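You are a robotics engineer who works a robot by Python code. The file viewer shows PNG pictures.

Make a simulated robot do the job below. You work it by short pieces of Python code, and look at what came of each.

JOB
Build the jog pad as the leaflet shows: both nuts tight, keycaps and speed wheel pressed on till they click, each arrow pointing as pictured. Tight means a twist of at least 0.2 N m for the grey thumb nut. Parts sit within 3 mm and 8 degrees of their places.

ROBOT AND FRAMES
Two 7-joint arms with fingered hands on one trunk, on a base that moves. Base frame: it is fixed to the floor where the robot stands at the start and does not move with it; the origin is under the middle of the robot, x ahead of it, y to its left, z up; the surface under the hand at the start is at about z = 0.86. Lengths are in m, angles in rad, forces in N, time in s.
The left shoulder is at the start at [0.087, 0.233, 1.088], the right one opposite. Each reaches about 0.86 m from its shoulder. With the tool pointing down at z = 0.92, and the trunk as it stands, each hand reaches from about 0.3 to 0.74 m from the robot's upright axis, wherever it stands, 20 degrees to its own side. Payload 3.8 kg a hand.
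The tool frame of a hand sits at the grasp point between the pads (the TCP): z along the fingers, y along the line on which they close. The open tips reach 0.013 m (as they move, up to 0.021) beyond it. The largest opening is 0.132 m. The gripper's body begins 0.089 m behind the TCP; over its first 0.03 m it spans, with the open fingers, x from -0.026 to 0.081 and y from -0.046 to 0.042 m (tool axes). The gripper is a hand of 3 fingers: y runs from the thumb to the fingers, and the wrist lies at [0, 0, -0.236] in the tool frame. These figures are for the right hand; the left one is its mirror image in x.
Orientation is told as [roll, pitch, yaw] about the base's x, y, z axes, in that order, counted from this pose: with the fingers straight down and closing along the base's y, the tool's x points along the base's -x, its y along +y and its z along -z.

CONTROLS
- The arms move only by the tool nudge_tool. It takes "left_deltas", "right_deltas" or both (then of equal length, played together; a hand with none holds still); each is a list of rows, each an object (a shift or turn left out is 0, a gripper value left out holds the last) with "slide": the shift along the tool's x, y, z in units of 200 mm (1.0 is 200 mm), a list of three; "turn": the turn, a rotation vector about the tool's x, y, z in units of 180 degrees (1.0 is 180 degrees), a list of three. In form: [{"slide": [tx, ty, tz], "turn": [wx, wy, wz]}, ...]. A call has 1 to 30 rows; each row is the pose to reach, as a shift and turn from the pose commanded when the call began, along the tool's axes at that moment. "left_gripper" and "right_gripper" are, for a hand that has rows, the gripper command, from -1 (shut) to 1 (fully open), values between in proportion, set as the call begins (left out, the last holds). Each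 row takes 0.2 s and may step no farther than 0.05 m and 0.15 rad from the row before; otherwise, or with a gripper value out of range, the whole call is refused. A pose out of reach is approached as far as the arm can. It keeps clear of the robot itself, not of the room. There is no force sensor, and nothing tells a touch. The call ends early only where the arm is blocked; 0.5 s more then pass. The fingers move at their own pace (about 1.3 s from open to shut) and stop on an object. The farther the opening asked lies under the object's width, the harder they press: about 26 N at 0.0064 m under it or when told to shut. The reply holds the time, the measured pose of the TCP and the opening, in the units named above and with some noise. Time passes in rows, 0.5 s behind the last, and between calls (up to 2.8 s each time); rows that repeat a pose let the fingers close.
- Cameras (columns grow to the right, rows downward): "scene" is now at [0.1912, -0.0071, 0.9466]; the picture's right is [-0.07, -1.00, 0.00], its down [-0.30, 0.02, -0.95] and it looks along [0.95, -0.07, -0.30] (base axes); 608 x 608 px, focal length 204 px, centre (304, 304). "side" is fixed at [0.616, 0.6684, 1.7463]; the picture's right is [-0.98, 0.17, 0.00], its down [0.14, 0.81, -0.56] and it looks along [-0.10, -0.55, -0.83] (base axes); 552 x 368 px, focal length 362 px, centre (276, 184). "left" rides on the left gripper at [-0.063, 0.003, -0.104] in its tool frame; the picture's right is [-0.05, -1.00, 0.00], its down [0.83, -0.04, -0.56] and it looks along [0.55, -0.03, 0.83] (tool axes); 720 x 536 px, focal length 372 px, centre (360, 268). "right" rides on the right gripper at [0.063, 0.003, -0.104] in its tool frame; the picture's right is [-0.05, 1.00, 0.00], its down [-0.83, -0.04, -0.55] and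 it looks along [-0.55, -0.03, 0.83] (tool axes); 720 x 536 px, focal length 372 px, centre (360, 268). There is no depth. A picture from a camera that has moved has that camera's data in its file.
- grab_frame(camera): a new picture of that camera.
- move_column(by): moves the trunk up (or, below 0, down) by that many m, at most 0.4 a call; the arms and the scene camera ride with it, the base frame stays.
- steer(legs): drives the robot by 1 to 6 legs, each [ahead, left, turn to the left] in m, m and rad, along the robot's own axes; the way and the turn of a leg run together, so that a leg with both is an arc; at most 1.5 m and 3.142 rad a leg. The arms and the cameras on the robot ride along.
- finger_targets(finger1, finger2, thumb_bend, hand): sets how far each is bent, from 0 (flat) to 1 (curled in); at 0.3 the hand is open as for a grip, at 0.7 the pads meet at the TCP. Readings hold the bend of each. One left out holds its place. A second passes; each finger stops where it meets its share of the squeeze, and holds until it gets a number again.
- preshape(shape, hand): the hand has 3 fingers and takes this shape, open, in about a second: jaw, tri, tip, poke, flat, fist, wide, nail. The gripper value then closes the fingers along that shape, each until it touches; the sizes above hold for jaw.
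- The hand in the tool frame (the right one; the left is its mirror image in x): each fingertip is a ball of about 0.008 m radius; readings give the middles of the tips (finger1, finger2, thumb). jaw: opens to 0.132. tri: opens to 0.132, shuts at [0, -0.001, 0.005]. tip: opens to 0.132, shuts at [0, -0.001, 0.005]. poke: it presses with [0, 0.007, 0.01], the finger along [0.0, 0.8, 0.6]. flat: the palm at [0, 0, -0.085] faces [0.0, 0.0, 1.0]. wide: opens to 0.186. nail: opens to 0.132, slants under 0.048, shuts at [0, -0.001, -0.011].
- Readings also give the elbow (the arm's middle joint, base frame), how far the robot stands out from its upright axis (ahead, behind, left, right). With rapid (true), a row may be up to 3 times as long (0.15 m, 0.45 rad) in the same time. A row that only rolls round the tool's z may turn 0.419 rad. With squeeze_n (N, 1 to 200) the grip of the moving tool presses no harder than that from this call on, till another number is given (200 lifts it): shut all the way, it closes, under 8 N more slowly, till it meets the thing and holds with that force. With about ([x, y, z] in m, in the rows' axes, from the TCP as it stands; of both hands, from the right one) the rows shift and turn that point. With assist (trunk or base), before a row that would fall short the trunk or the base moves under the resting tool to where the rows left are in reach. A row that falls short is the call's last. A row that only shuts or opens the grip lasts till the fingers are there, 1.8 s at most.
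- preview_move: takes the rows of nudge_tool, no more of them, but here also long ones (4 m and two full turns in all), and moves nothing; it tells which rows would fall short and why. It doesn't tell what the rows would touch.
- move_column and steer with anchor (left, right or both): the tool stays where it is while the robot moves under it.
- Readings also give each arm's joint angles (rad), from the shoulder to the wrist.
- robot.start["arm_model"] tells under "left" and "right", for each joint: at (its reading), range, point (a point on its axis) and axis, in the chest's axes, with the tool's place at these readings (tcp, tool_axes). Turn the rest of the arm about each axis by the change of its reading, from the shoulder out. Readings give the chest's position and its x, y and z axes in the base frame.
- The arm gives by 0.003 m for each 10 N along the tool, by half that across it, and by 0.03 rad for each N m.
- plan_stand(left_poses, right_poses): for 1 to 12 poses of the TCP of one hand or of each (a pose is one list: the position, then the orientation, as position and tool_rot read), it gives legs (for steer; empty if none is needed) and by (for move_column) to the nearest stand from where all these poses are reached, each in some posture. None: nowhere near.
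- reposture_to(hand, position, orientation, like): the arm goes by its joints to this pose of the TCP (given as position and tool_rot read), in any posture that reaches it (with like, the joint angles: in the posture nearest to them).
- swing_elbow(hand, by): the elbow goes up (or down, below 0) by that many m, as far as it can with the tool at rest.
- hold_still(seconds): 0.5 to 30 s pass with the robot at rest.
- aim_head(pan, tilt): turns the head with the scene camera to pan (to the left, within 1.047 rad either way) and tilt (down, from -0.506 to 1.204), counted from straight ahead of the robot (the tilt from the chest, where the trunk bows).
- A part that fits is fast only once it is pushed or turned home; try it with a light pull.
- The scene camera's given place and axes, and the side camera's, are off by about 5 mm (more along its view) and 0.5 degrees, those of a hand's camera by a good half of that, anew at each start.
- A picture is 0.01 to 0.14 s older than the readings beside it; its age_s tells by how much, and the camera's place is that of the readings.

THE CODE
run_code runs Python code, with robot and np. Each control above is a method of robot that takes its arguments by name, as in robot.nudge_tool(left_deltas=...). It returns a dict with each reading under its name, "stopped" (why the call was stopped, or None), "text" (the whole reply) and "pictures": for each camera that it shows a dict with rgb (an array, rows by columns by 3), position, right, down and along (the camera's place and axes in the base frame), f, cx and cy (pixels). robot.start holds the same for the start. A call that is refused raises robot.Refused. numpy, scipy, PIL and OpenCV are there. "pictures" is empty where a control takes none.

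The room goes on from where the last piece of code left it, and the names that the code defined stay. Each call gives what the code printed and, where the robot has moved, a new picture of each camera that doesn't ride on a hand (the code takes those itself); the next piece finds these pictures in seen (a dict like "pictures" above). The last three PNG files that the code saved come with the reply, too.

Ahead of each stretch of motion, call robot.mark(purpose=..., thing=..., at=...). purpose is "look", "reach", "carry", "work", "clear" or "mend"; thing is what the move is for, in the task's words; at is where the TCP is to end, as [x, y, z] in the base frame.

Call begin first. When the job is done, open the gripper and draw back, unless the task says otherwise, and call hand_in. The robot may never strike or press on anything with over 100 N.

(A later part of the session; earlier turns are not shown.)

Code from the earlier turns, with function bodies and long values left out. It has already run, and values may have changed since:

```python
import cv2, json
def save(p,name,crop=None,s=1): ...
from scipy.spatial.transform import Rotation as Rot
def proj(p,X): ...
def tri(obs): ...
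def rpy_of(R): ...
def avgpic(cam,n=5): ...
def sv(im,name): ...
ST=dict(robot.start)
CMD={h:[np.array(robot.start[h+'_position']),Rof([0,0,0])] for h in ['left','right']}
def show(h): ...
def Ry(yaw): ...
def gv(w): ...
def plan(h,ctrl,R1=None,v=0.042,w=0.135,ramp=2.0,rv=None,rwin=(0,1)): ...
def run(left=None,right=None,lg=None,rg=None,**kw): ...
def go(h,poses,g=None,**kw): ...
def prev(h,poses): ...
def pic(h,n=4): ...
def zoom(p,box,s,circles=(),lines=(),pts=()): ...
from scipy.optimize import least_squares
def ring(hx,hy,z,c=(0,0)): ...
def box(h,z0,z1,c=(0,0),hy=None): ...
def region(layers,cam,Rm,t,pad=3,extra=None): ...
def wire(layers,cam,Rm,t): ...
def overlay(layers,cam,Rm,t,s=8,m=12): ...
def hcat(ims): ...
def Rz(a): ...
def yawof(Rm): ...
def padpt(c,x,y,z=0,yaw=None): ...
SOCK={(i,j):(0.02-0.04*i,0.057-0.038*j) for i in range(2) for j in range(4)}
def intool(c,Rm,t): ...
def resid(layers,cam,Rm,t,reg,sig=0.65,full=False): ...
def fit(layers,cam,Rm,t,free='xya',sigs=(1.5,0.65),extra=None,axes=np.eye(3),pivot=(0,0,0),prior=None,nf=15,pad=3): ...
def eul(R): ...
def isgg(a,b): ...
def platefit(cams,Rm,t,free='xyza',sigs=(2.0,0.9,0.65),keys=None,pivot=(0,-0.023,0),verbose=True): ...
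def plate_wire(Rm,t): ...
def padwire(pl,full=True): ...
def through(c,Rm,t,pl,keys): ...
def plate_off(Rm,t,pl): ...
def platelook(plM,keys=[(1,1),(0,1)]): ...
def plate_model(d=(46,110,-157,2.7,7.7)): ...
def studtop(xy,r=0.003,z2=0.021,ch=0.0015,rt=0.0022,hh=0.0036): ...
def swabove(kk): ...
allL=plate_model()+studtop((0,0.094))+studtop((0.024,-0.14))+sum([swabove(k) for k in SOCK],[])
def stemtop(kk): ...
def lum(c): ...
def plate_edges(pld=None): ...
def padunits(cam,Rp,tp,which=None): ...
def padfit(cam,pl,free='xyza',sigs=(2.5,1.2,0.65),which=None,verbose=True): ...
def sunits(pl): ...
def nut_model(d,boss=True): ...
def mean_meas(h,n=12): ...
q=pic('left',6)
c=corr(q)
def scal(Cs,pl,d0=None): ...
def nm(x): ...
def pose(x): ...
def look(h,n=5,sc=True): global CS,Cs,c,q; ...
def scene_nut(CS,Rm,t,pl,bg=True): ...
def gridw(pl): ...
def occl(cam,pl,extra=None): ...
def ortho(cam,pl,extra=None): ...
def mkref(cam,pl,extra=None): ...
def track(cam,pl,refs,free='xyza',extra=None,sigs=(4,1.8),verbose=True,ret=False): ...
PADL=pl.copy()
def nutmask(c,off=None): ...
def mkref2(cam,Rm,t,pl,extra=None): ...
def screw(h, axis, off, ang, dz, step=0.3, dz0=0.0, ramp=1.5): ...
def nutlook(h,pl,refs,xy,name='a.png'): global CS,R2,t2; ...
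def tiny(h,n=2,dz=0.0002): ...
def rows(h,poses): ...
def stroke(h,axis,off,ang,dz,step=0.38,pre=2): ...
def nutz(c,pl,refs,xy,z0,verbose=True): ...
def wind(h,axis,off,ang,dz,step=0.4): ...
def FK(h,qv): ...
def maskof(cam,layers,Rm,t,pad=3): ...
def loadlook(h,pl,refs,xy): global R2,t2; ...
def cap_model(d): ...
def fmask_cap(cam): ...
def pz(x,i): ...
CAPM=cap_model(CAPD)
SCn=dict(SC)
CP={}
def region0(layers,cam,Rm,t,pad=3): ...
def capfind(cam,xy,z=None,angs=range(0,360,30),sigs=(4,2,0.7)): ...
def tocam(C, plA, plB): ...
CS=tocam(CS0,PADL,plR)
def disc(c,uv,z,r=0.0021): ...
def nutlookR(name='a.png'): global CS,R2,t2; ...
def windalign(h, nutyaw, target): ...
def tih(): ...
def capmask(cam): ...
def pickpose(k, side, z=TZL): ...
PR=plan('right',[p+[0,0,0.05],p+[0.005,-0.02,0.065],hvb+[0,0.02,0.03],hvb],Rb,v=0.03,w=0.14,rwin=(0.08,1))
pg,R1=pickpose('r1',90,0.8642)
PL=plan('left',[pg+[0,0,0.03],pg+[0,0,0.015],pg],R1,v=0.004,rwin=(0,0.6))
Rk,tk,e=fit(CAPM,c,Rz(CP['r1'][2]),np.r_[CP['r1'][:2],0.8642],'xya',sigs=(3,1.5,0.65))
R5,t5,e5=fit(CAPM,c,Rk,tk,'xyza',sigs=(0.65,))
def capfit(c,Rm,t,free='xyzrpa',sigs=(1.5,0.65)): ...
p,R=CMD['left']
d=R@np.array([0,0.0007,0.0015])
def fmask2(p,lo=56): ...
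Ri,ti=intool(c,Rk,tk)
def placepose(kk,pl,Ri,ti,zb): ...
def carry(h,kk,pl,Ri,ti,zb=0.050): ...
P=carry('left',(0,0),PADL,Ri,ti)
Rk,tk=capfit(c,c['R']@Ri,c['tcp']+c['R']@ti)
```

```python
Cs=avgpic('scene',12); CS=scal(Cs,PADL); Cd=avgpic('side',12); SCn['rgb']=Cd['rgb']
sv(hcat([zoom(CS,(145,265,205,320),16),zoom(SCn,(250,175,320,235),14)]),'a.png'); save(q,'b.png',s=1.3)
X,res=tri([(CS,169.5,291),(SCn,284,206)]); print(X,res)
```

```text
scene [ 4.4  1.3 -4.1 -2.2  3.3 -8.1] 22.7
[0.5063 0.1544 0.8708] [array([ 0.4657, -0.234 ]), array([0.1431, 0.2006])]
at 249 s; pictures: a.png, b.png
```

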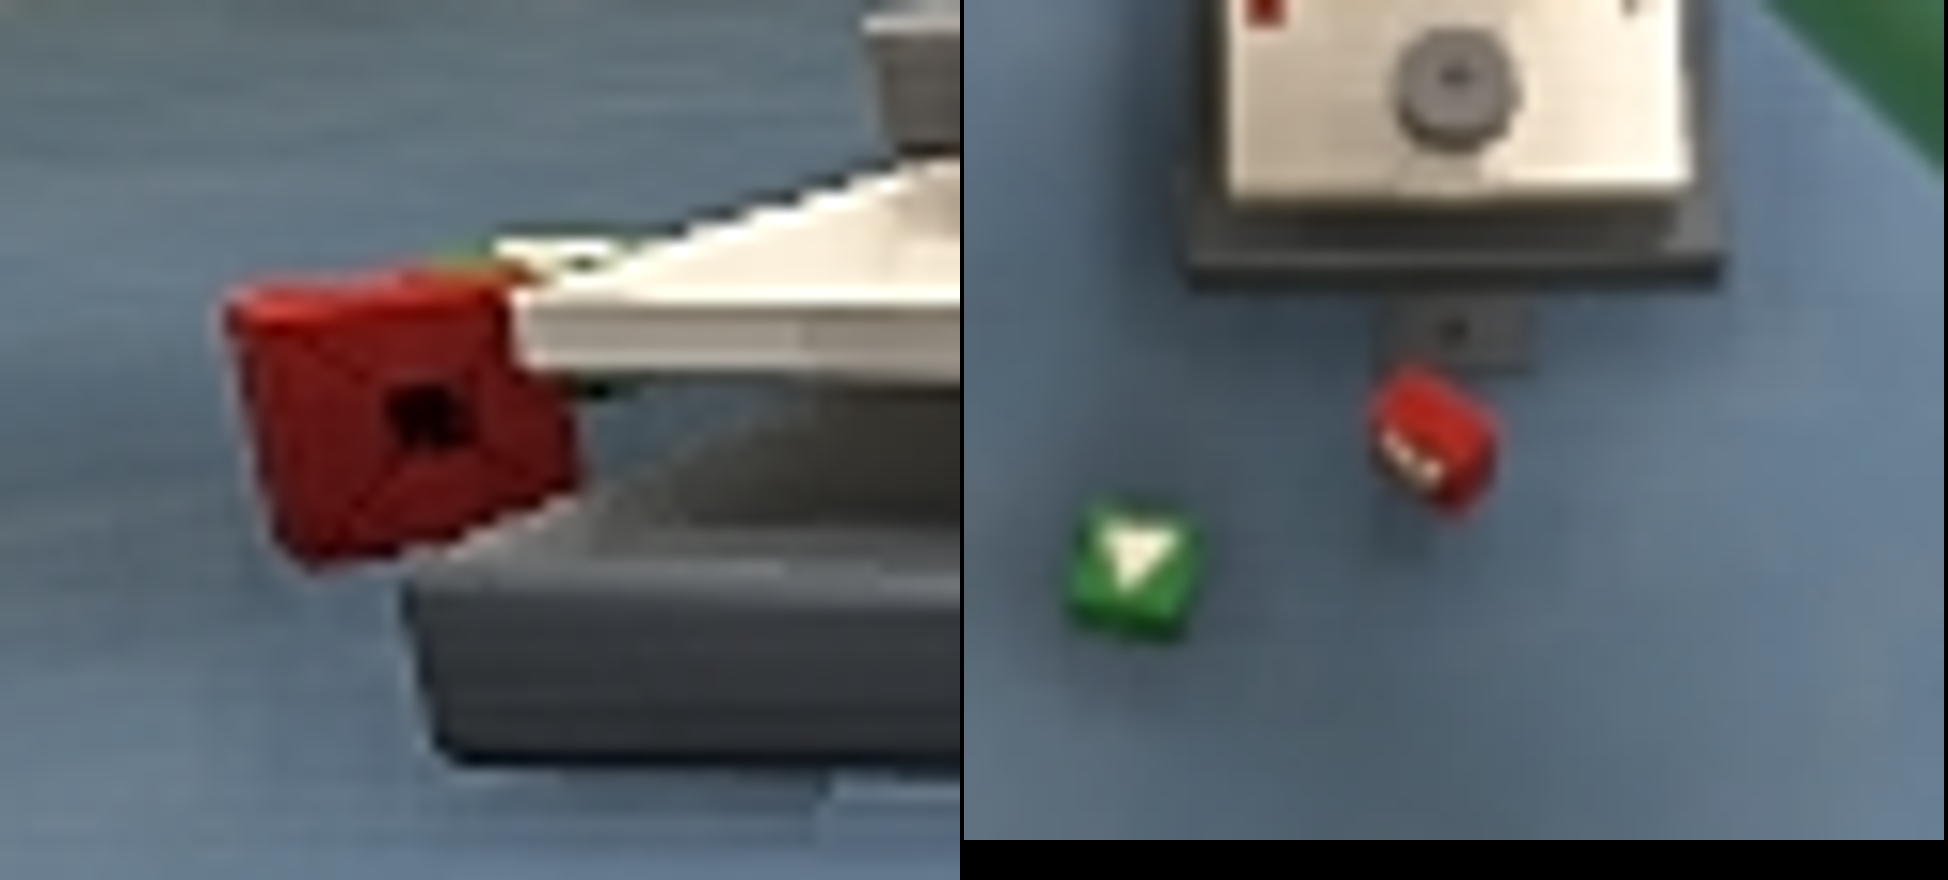

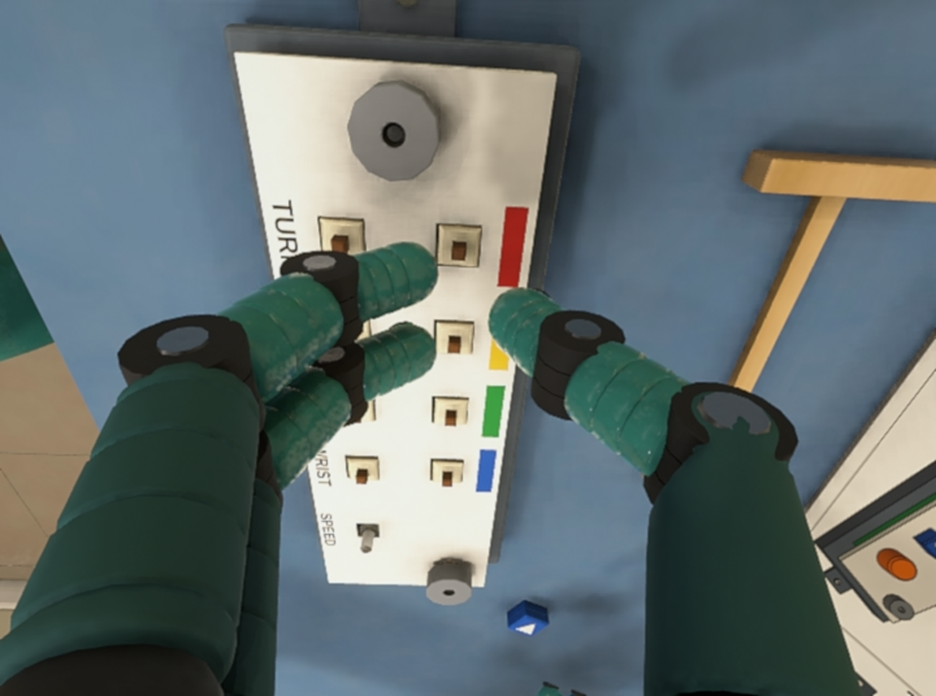

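```python
h_=0.01075
CAPF=[CAPM[0]+[ring(h_,h_,0)[::-1]],CAPM[1],[ring(0.0025,0.0025,0)[::-1]]]
def sidepose(x,k):
    # x: X,Y (mm) of the cap's middle, azimuth of its arrow face (deg); k: quarter turns about its own axis
    Rm=Rz(np.radians(x[2]))@Rot.from_euler('y',90,degrees=True).as_matrix()@Rz(k*np.pi/2)
    return Rm,np.r_[x[:2]*1e-3,0.8622+h_]-Rm@np.array([0,0,0.0062])
CS['fm']=maskof(CS,plate_model()+[box(0.054,-0.022,-0.008,(0,-0.0235),0.141)],Rz(PADL[3]),PADL[:3],1)
for k in range(4):
    x0=np.array([507,156,40.])
    for sig in (1.5,0.7):
        regs=[region(CAPF,cam,*sidepose(x0,k),pad=3) for cam in (CS,SCn)]
        s=least_squares(lambda x:np.concatenate([resid(CAPF,cam,*sidepose(x,k),r,sig) for cam,r in zip((CS,SCn),regs)]),x0,loss='soft_l1',f_scale=15,x_scale=np.array([1,1,5.]),max_nfev=20); x0=s.x
    print(k,x0.round(1),np.sqrt(np.mean(s.fun**2)).round(2),'arrow',sidepose(x0,k)[0][:,0].round(2))
    if k==0: xs=x0.copy()
sv(hcat([overlay(CAPF,CS,*sidepose(xs,0),s=20,m=8),overlay(CAPF,SCn,*sidepose(xs,0),s=30,m=6)]),'a.png')
```

```text
0 [499.1 151.1  33.8] 15.13 arrow [ 0.  0. -1.]
1 [499.6 151.3  33.6] 15.11 arrow [-0.55  0.83 -0.  ]
2 [499.5 151.2  33.7] 15.09 arrow [-0. -0.  1.]
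3 [499.5 151.3  34.3] 14.97 arrow [ 0.56 -0.83  0.  ]
at 249 s; pictures: a.png
```

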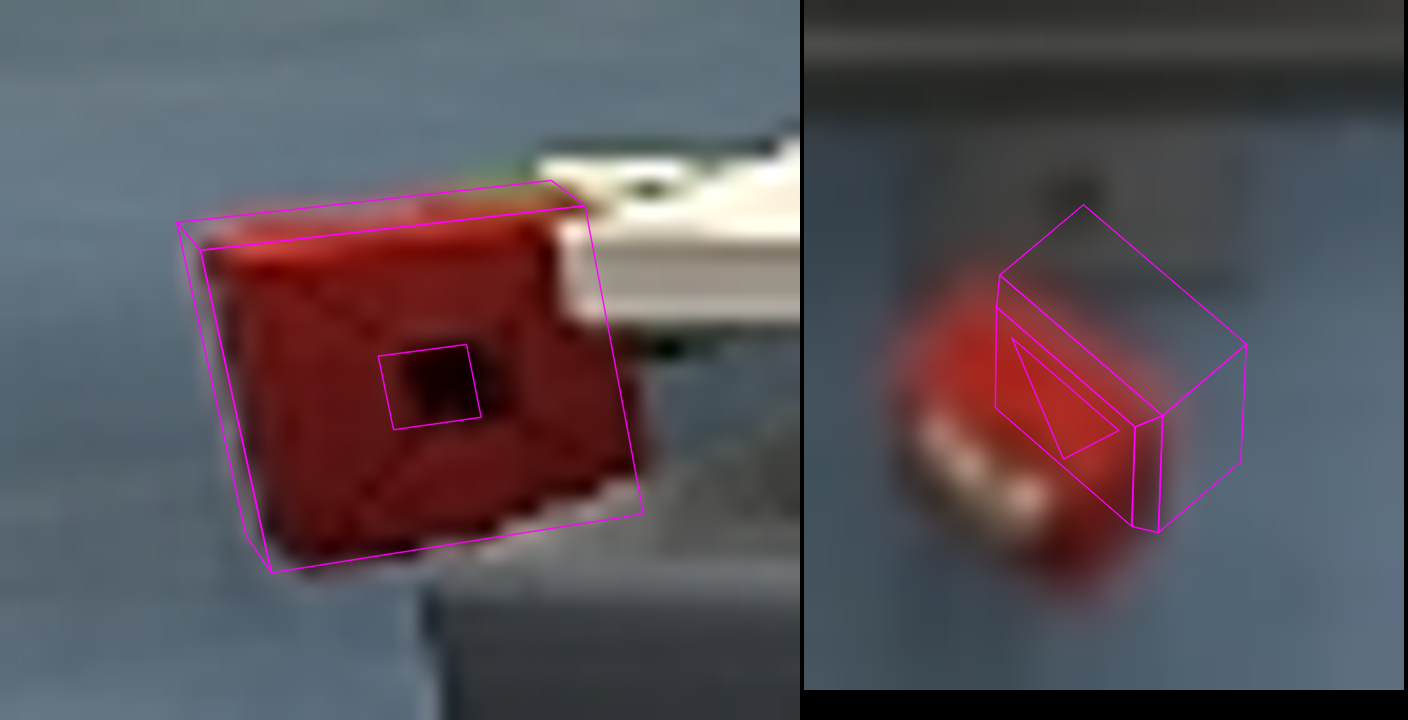

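```python
R1=Ry(np.radians(40)); hv=np.array([0.507,0.156,0.915]); p=CMD['left'][0]
P=plan('left',[p+[0,0.05,0.002],hv+[0,0,0.03],hv],R1,v=0.03)
robot.mark(purpose='mend',thing='red keycap (fallen on its side)',at=[0.507,0.156,0.883])
go('left',P,g=gv(0.036)); show('left'); look('left',6); c['fm']=fmask2(c)
best=[]
for k in range(4):
    Rm,t=sidepose(np.array([507,156,40.]),k); R_,t_,e=fit(CAPF,c,Rm,t,'xya',sigs=(5,2.5,0.7),pivot=(0,0,0.0062)); best.append((e,k,R_,t_)); print(k,e,t_+R_@[0,0,0.0062],R_[:,2],R_[:,0])
e,k,Rk,tk=min(best,key=lambda x:x[0]); R5,t5,e5=fit(CAPF,c,Rk,tk,'xyzrpa',sigs=(0.7,),pivot=(0,0,0.0062)); print(t5+R5@[0,0,0.0062],R5[:,2],e5)
sv(zoom(c,(200,100,520,340),5,lines=wire(CAPF,c,Rk,tk)),'a.png')
```

```text
t 250.7 left [0.5066 0.1544 0.915 ] [-0.006 -0.001  0.698] err mm [-0.4 -1.6  0. ] rot err [-0.004  -0.0046 -0.0001] w 0.0365 bend [0.59, 0.59, 0.59] tips [[-11.8, 25.9, 5.4], [11.7, 25.6, 4.5], [-0.3, -26.5, 4.4]] q [2.107, 1.197, -1.401, 1.909, -1.339, 1.52, 0.34]
0 7.745313707754278 [0.5092 0.1562 0.873 ] [0.7403 0.6722 0.    ] [ 0.  0. -1.]
1 11.746131498617004 [0.5092 0.1562 0.873 ] [0.7362 0.6768 0.    ] [-0.6768  0.7362 -0.    ]
2 12.328615997003384 [0.5092 0.1562 0.873 ] [0.7403 0.6722 0.    ] [-0. -0.  1.]
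3 11.232624080202577 [0.5092 0.1561 0.873 ] [0.7438 0.6684 0.    ] [ 0.6684 -0.7438  0.    ]
[0.5092 0.1562 0.8725] [0.7387 0.6733 0.0302] 7.517793318624517
at 251 s; pictures: scene, side, a.png
```

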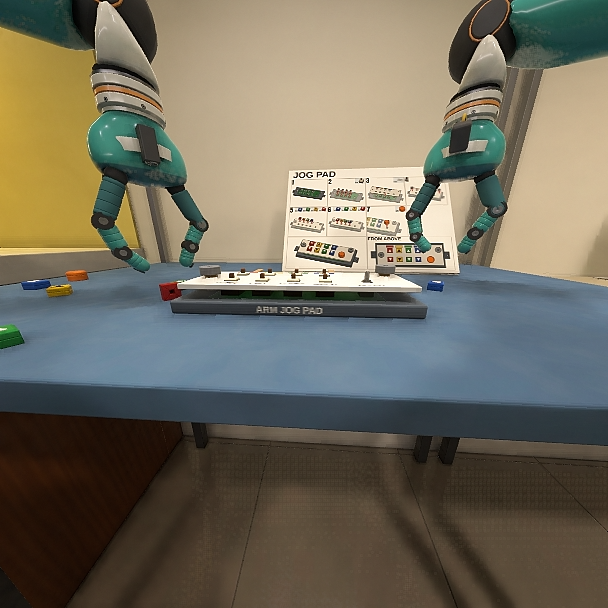

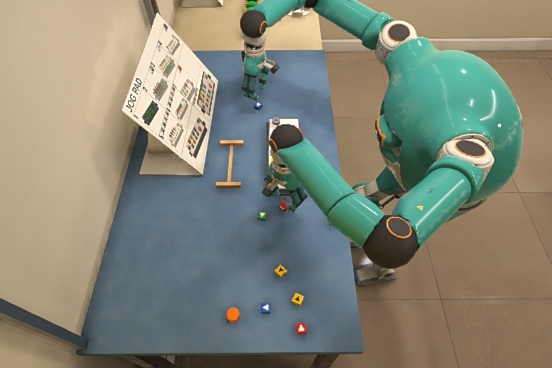

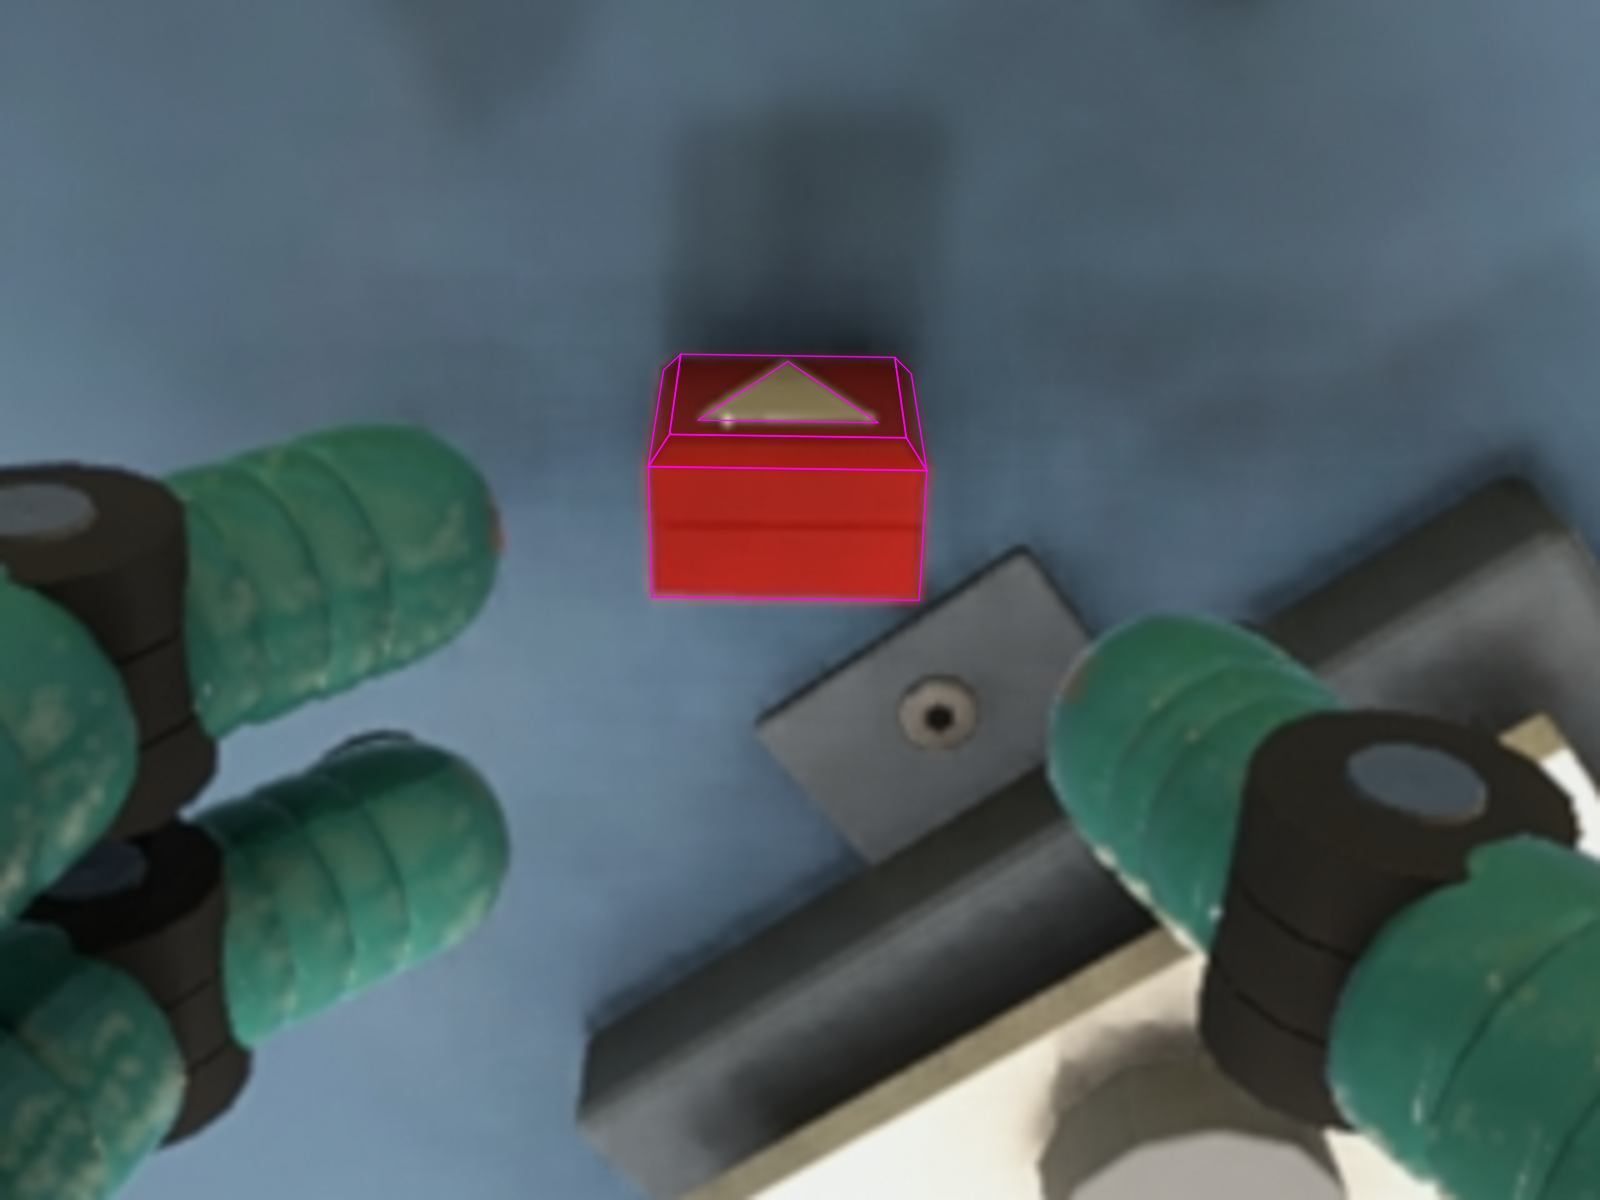

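```python
mid=tk+Rk@[0,0,0.0062]; az=np.arctan2(Rk[1,2],Rk[0,2]); R1=Ry(az); TZ0=0.8620
pg=np.r_[mid[:2],TZ0+0.0218]-R1@np.array([0,0.0011,0])
P=plan('left',[pg+[0,0,0.02],pg+[0,0,0.01],pg],R1,v=0.012,rwin=(0,0.6))
robot.mark(purpose='mend',thing='red keycap (fallen on its side)',at=pg.tolist())
go('left',P,g=gv(0.032))
p,R=CMD['left']
go('left',[(p+np.array([0,0,-0.0001])*i,R) for i in (1,2,3,4)],g=gv(0.012),squeeze_n=8); show('left')
look('left'); c['fm']=fmask2(c)
Rk,tk,e=fit(CAPF,c,Rk,tk,'xya',sigs=(3,1.5,0.7),pivot=(0,0,0.0062)); print(intool(c,Rk,tk+Rk@[0,0,0.0062])[1],c['R'].T@Rk,e); Ri,ti=intool(c,Rk,tk)
sv(hcat([zoom(c,(240,170,480,350),4,lines=wire(CAPF,c,Rk,tk)),zoom(CS,(135,255,205,310),13)]),'a.png')
def tippose(spot,az,tilt):
    R=Ry(az); Rt_=R@Rot.from_euler('y',tilt,degrees=True).as_matrix()
    edge=ti+Ri@np.array([h_,0,0])
    return np.r_[spot,TZ0+0.0025]-Rt_@edge,Rt_,edge
for tl in (47,-47):
    pt_,Rt_,edge=tippose((0.525,0.255),az,tl); print(tl,edge,pt_,'tool z',Rt_[:,2],'cap axis',(Rt_@Ri)[:,2],'finger heights',[(pt_+Rt_@np.array(t))[2]-TZ0 for t in ST['left_fingertips']])
```

```text
t 253.7 left [0.509  0.1543 0.8846] [-0.003 -0.002  0.739] err mm [-0.9 -1.1  1.2] rot err [-0.0009 -0.0035  0.0018] w 0.0173 bend [0.65, 0.68, 0.65] tips [[-12.7, 16.8, 5.2], [11.9, 11.9, 4.2], [0.1, -16.5, 2.7]] q [2.053, 1.178, -1.424, 1.916, -1.396, 1.47, 0.391]
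[-0.0015  0.0018  0.0104] [[-0.     -0.0573 -0.9984]
 [-0.      0.9984 -0.0573]
 [ 1.     -0.      0.    ]] 8.375479712602067
47 [0.0046 0.0021 0.0212] [0.5402 0.266  0.8756] tool z [-0.5414 -0.4916 -0.682 ] cap axis [ 0.5426  0.4153 -0.7302] finger heights [np.float64(0.0007297878064168595), np.float64(0.01940308722631101), np.float64(0.0117961110872985)]
-47 [0.0046 0.0021 0.0212] [0.5173 0.2451 0.8824] tool z [ 0.5414  0.4916 -0.682 ] cap axis [0.5426 0.4153 0.7302] finger heights [np.float64(0.02609415971558282), np.float64(0.008784857015813774), np.float64(0.01843782823501372)]
at 254 s; pictures: scene, side, a.png
```

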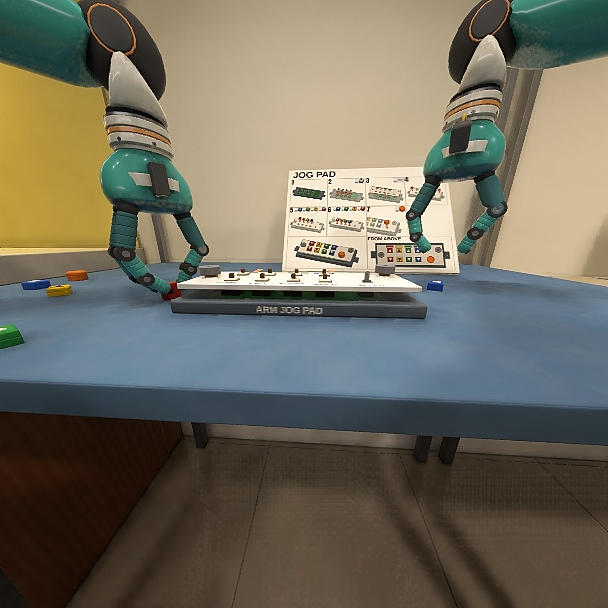

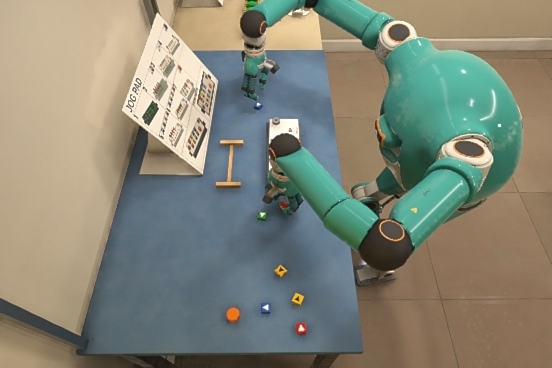

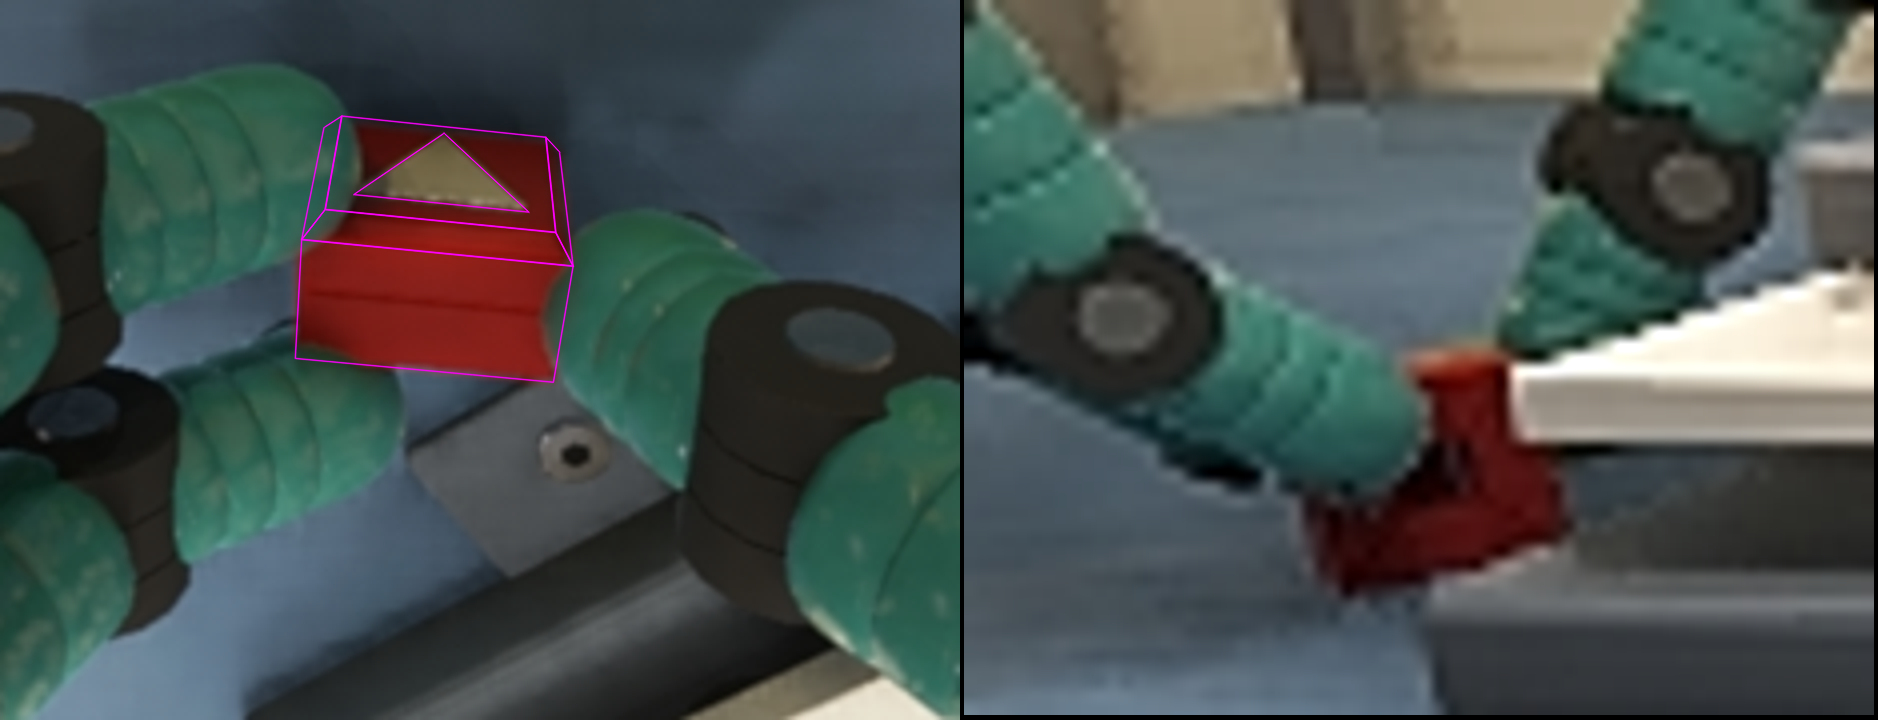

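```python
pt_,Rt_,edge=tippose((0.525,0.255),az,-47); pt_[2]+=0.0005; p=CMD['left'][0]
P=plan('left',[p+[0,0.003,0.014],p+[0.003,0.04,0.016],pt_+[0,-0.01,0.012],pt_],Rt_,v=0.02,w=0.11,rwin=(0.12,0.95)); print(len(P),prev('left',P))
print([round(min((pp+RR@(ti+Ri@np.array([a,b,z])))[2] for a in(-h_,h_) for b in (-h_,h_) for z in (0,0.011))-TZ0,4) for pp,RR in P])
robot.mark(purpose='mend',thing='red keycap (set upright)',at=pt_.tolist())
go('left',P); show('left'); look('left'); c['fm']=fmask2(c)
Rk,tk,e=fit(CAPF,c,c['R']@Ri,c['tcp']+c['R']@ti,'xyzrpa',sigs=(3,1.5,0.7),pivot=(0,0,0.0062)); print(Rk[:,2],tk+Rk@[h_,0,0],e)
uv=proj(CS,tk)
sv(hcat([zoom(c,(240,170,480,350),4,lines=wire(CAPF,c,Rk,tk)),zoom(CS,(uv[0]-45,uv[1]-35,uv[0]+45,uv[1]+25),11)]),'a.png')
```

```text
11 every row is in reach
left fingertips at the last pose, as now bent (base frame): [[0.513, 0.265, 0.889], [0.504, 0.25, 0.872], [0.528, 0.234, 0.882]]
[np.float64(0.0043), np.float64(0.0092), np.float64(0.011), np.float64(0.0118), np.float64(0.012), np.float64(0.0118), np.float64(0.0112), np.float64(0.0101), np.float64(0.0081), np.float64(0.0055), np.float64(0.0025)]
t 256.4 left [0.5158 0.2454 0.8835] [-0.007 -0.826  0.745] err mm [-1.5  0.3  0.6] rot err [ 0.0003 -0.0074  0.0026] w 0.0166 bend [0.65, 0.67, 0.65] tips [[-11.9, 15.7, 4.5], [11.9, 13.5, 4.7], [0.1, -16.5, 2.7]] q [2.182, 1.115, -1.782, 2.332, -2.1, 1.806, 0.904]
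[0.546  0.4289 0.7197] [0.5252 0.2546 0.8647] 8.165132271817498
at 256 s; pictures: scene, side, a.png
```

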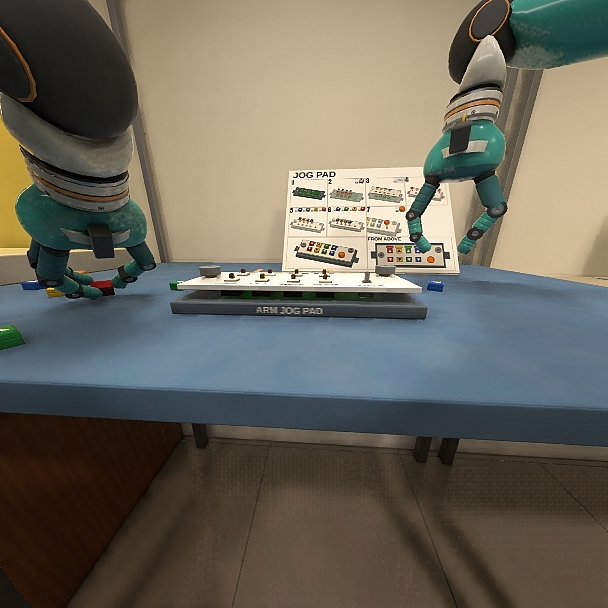

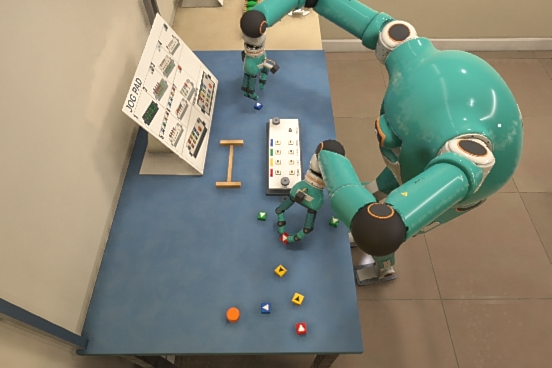

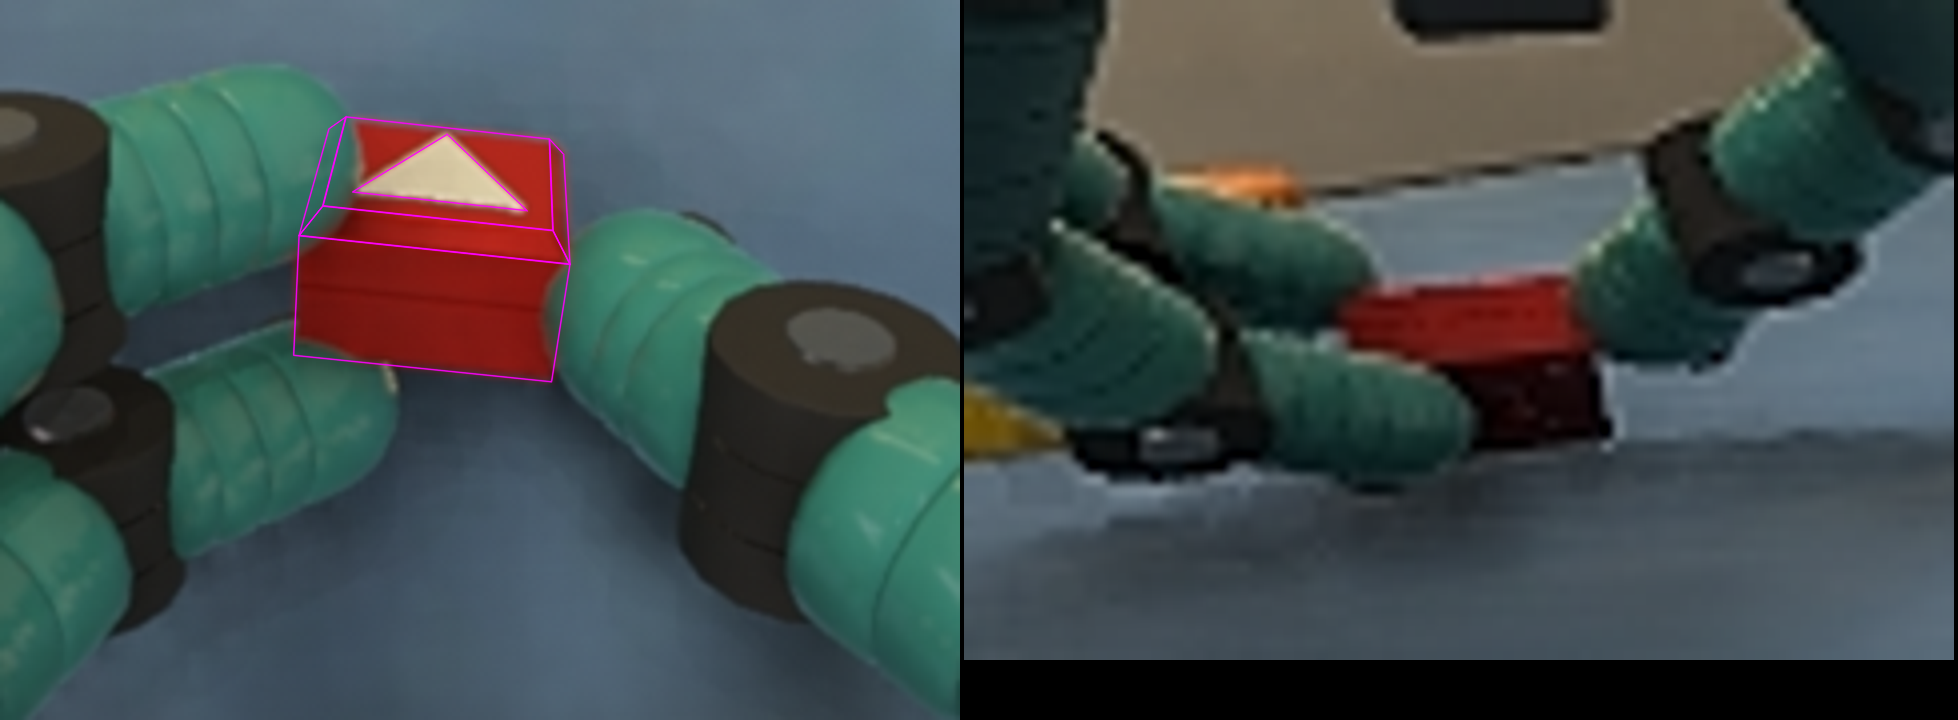

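```python
p,R=CMD['left']
go('left',[(p+np.array([0,0,-0.0003])*i,R) for i in (1,2,3)],g=gv(0.042)); show('left'); look('left'); c['fm']=fmask2(c)
Rk,tk,e,o=capfind(c,(0.517,0.248),TZ0,angs=np.degrees(az)+np.array([-20,0,20])); print(tk,eul(Rk),e,o)
uv=proj(CS,tk)
sv(hcat([zoom(c,(240,150,480,350),4,lines=wire(CAPM,c,Rk,tk)),zoom(CS,(uv[0]-45,uv[1]-35,uv[0]+45,uv[1]+25),11)]),'a.png')
```

```text
t 258.3 left [0.5162 0.2454 0.8837] [-0.007 -0.824  0.745] err mm [-1.1  0.3  1.7] rot err [-0.001  -0.0059  0.0026] w 0.0411 bend [0.57, 0.57, 0.57] tips [[-12.5, 29.7, 5.7], [11.6, 29.7, 5.1], [0.0, -30.3, 4.6]] q [2.178, 1.114, -1.782, 2.33, -2.101, 1.805, 0.904]
[0.5135 0.2496 0.862 ] [ 0.   0.  30.7] 5.178530272766558 [5.2, 5.2]
at 258 s; pictures: scene, side, a.png
```

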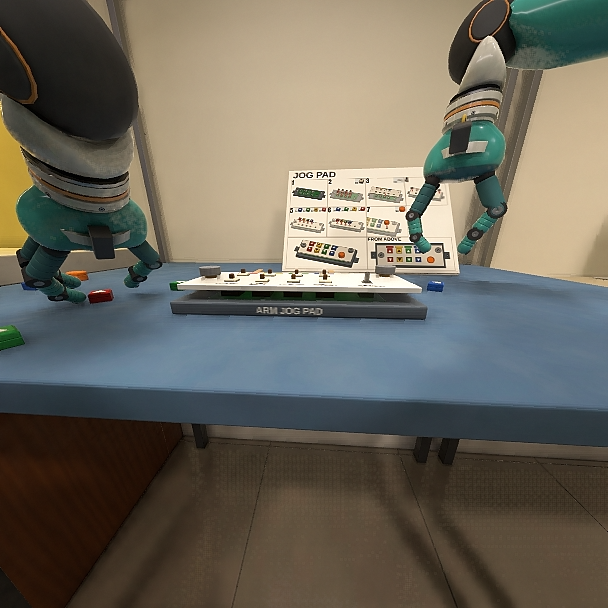

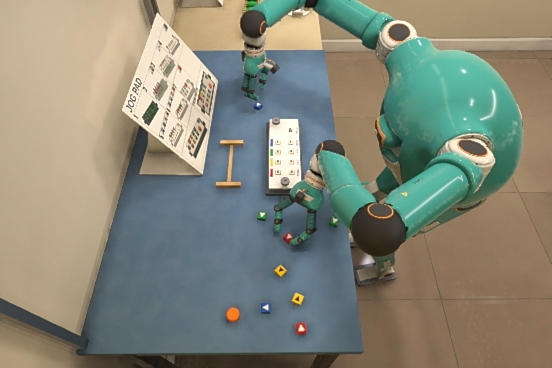

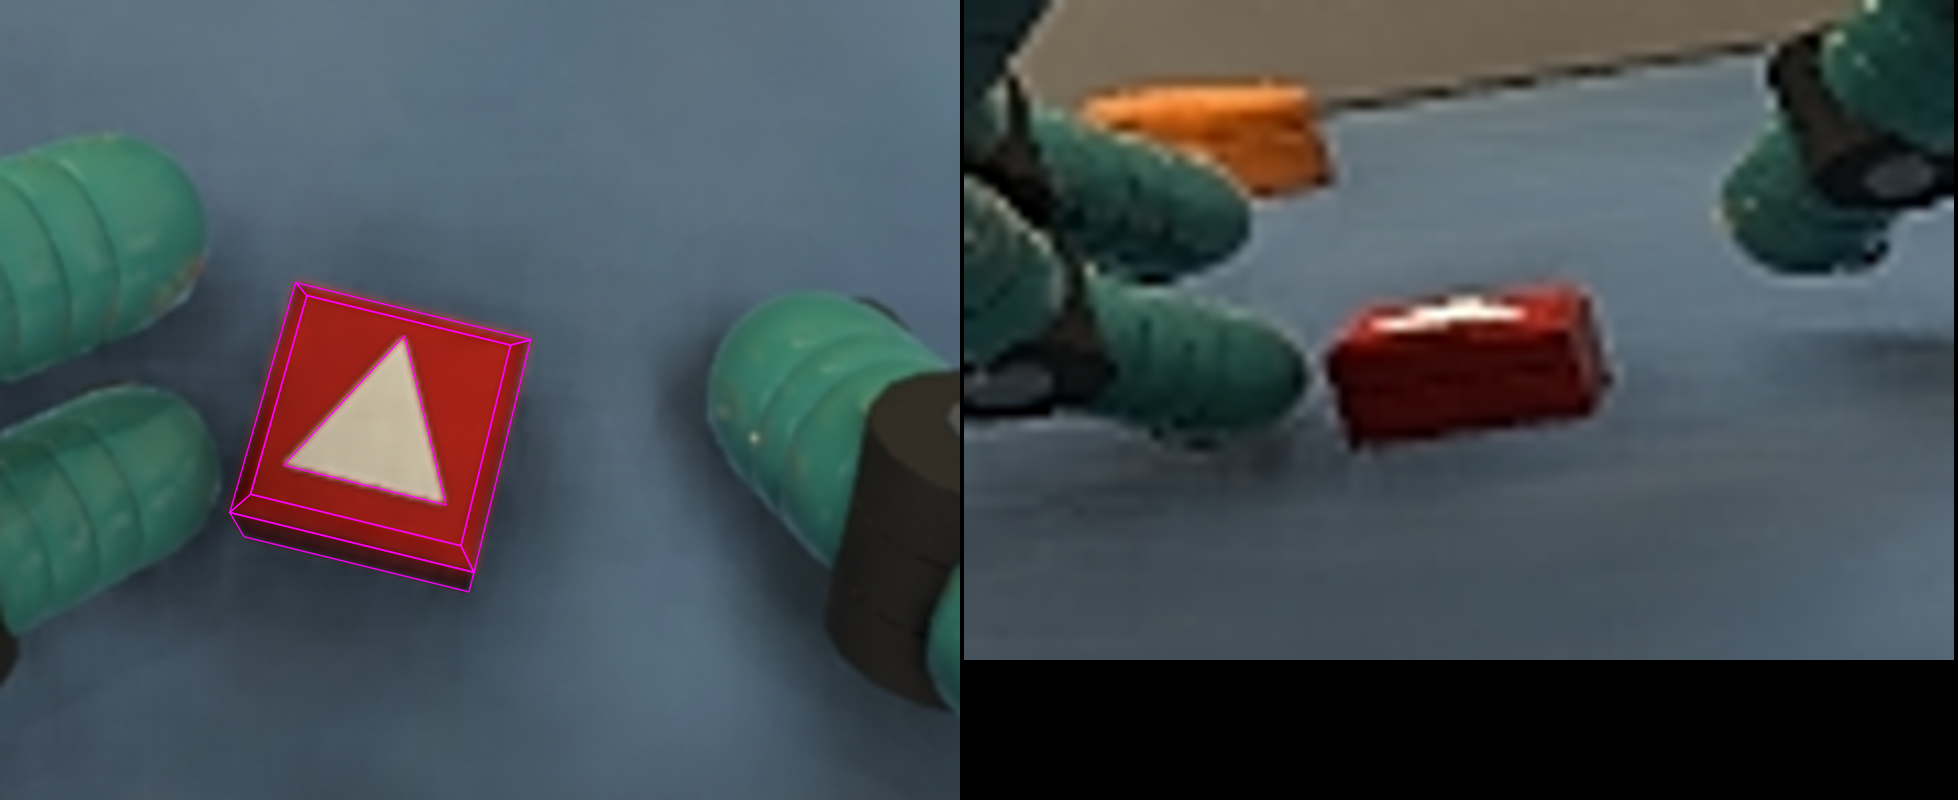

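```python
CP['r1']=np.r_[tk[:2],np.radians(eul(Rk)[2])]
COFF=np.array([0,0.0003,0.0137]); pg,R1=pickpose('r1',90,TZ0); p=CMD['left'][0]
P=plan('left',[p+[0,0,0.045],pg+[0,0,0.075],pg+[0,0,0.04],pg+[0,0,0.002]],R1,v=0.02,w=0.14,rwin=(0.08,0.78)); print(len(P),prev('left',P))
print([round(min((pp+RR@np.array(t))[2] for t in ST['left_fingertips'])-TZ0-0.008,4) for pp,RR in P])
robot.mark(purpose='mend',thing='red keycap (far row)',at=pg.tolist())
go('left',P,g=gv(0.039)); show('left'); look('left'); c['fm']=fmask2(c)
Rk,tk=capfit(c,Rk,tk,'xyza')
uv=proj(CS,tk)
sv(hcat([zoom(c,(240,150,480,350),4,lines=wire(CAPM,c,Rk,tk)),zoom(CS,(uv[0]-45,uv[1]-35,uv[0]+45,uv[1]+25),11)]),'a.png')
```

```text
15 every row is in reach
left fingertips at the last pose, as now bent (base frame): [[0.481, 0.244, 0.873], [0.494, 0.224, 0.873], [0.538, 0.264, 0.874]]
[np.float64(0.0049), np.float64(0.0107), np.float64(0.0156), np.float64(0.0209), np.float64(0.0265), np.float64(0.0324), np.float64(0.0386), np.float64(0.0442), np.float64(0.0396), np.float64(0.0352), np.float64(0.031), np.float64(0.0271), np.float64(0.0211), np.float64(0.0067), np.float64(0.002)]
t 261.7 left [0.5126 0.2495 0.8778] [0.    0.006 2.107] err mm [-1.1 -0.3  0.1] rot err [-0.0052 -0.0031  0.0004] w 0.0405 bend [0.58, 0.58, 0.58] tips [[-11.6, 28.5, 5.8], [11.1, 27.5, 4.9], [0.0, -28.7, 4.3]] q [2.04, 1.422, -1.506, 1.948, -1.379, 1.417, 1.534]
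cap [0.5136 0.2525 0.8618] [ 0.   0.  30.7] in tool [-2.44 -1.26 15.91] 6.0
at 262 s; pictures: scene, side, a.png
```

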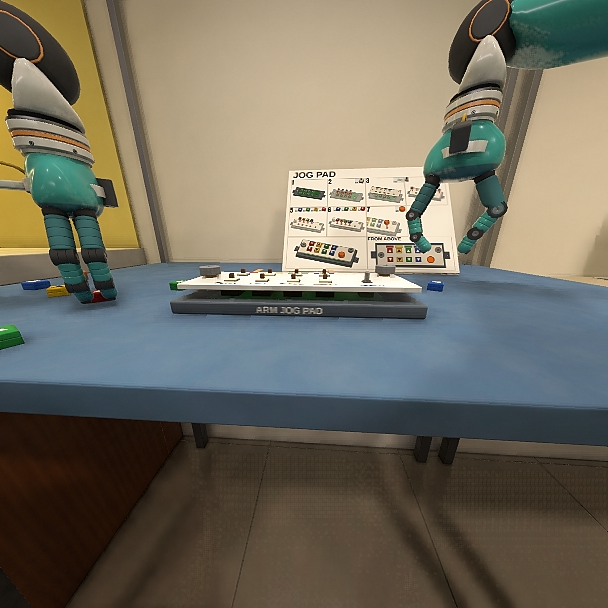

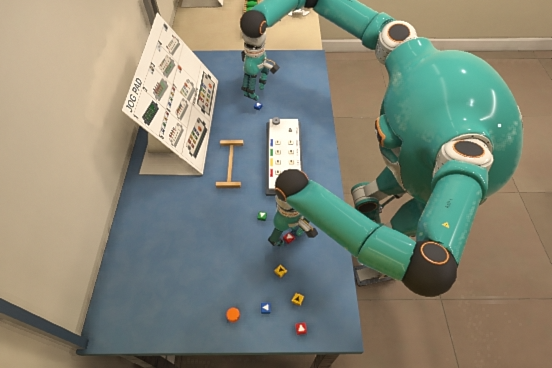

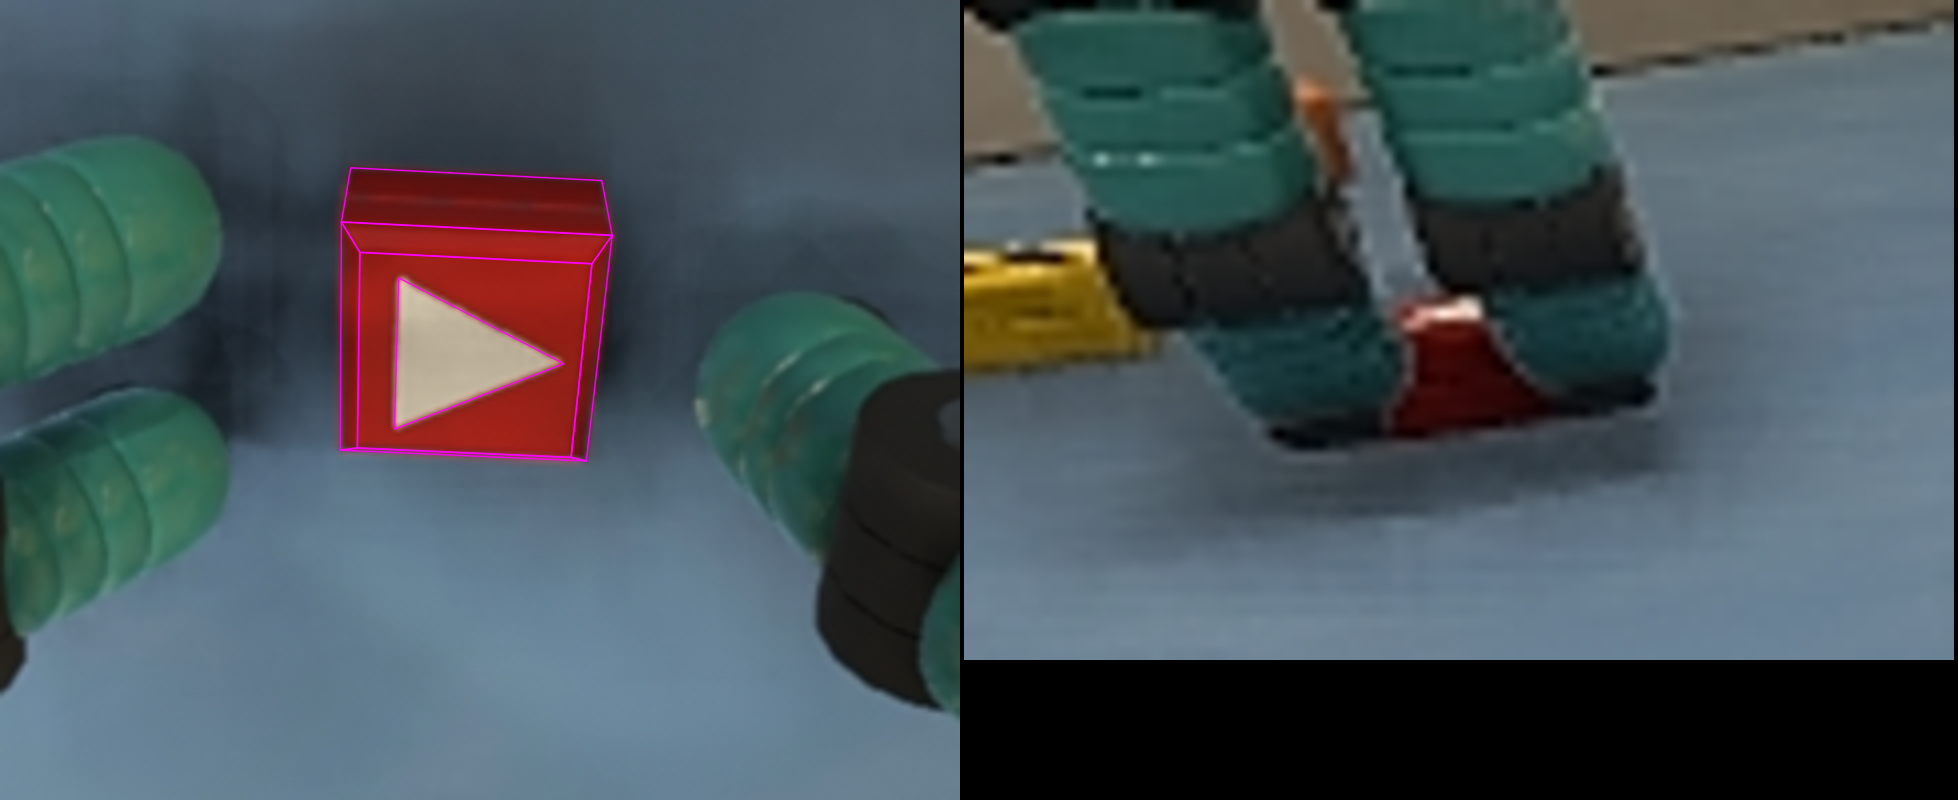

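```python
p,R=CMD['left']; ti=intool(c,Rk,tk)[1]; d=R@np.array([ti[0],ti[1]-0.0002,0.0040])
go('left',[(p+d*f,R) for f in (0.45,0.85,1.0)],g=gv(0.028)); show('left'); look('left'); c['fm']=fmask2(c)
Rk,tk=capfit(c,Rk,tk,'xyza'); R_,t_,e=fit(CAPM,c,Rk,np.r_[tk[:2],0.8618],'xya',sigs=(0.65,)); print(t_,intool(c,R_,t_)[1])
uv=proj(CS,tk)
sv(hcat([zoom(c,(240,150,480,350),4,lines=wire(CAPM,c,Rk,tk)),zoom(CS,(uv[0]-45,uv[1]-35,uv[0]+45,uv[1]+25),11)]),'a.png')
```

```text
t 262.8 left [0.5134 0.2525 0.8746] [-0.001  0.006  2.108] err mm [-0.3 -0.1  0.9] rot err [-0.0046 -0.0039  0.0014] w 0.0286 bend [0.62, 0.62, 0.62] tips [[-11.3, 22.1, 4.7], [12.4, 21.8, 6.0], [0.2, -22.4, 4.2]] q [2.03, 1.428, -1.508, 1.95, -1.386, 1.408, 1.525]
cap [0.5135 0.2521 0.8625] [ 0.   0.  30.8] in tool [ 0.3   0.48 11.22] 6.6
[0.5137 0.2518 0.8618] [0.0007 0.0005 0.0119]
at 263 s; pictures: scene, side, a.png
```

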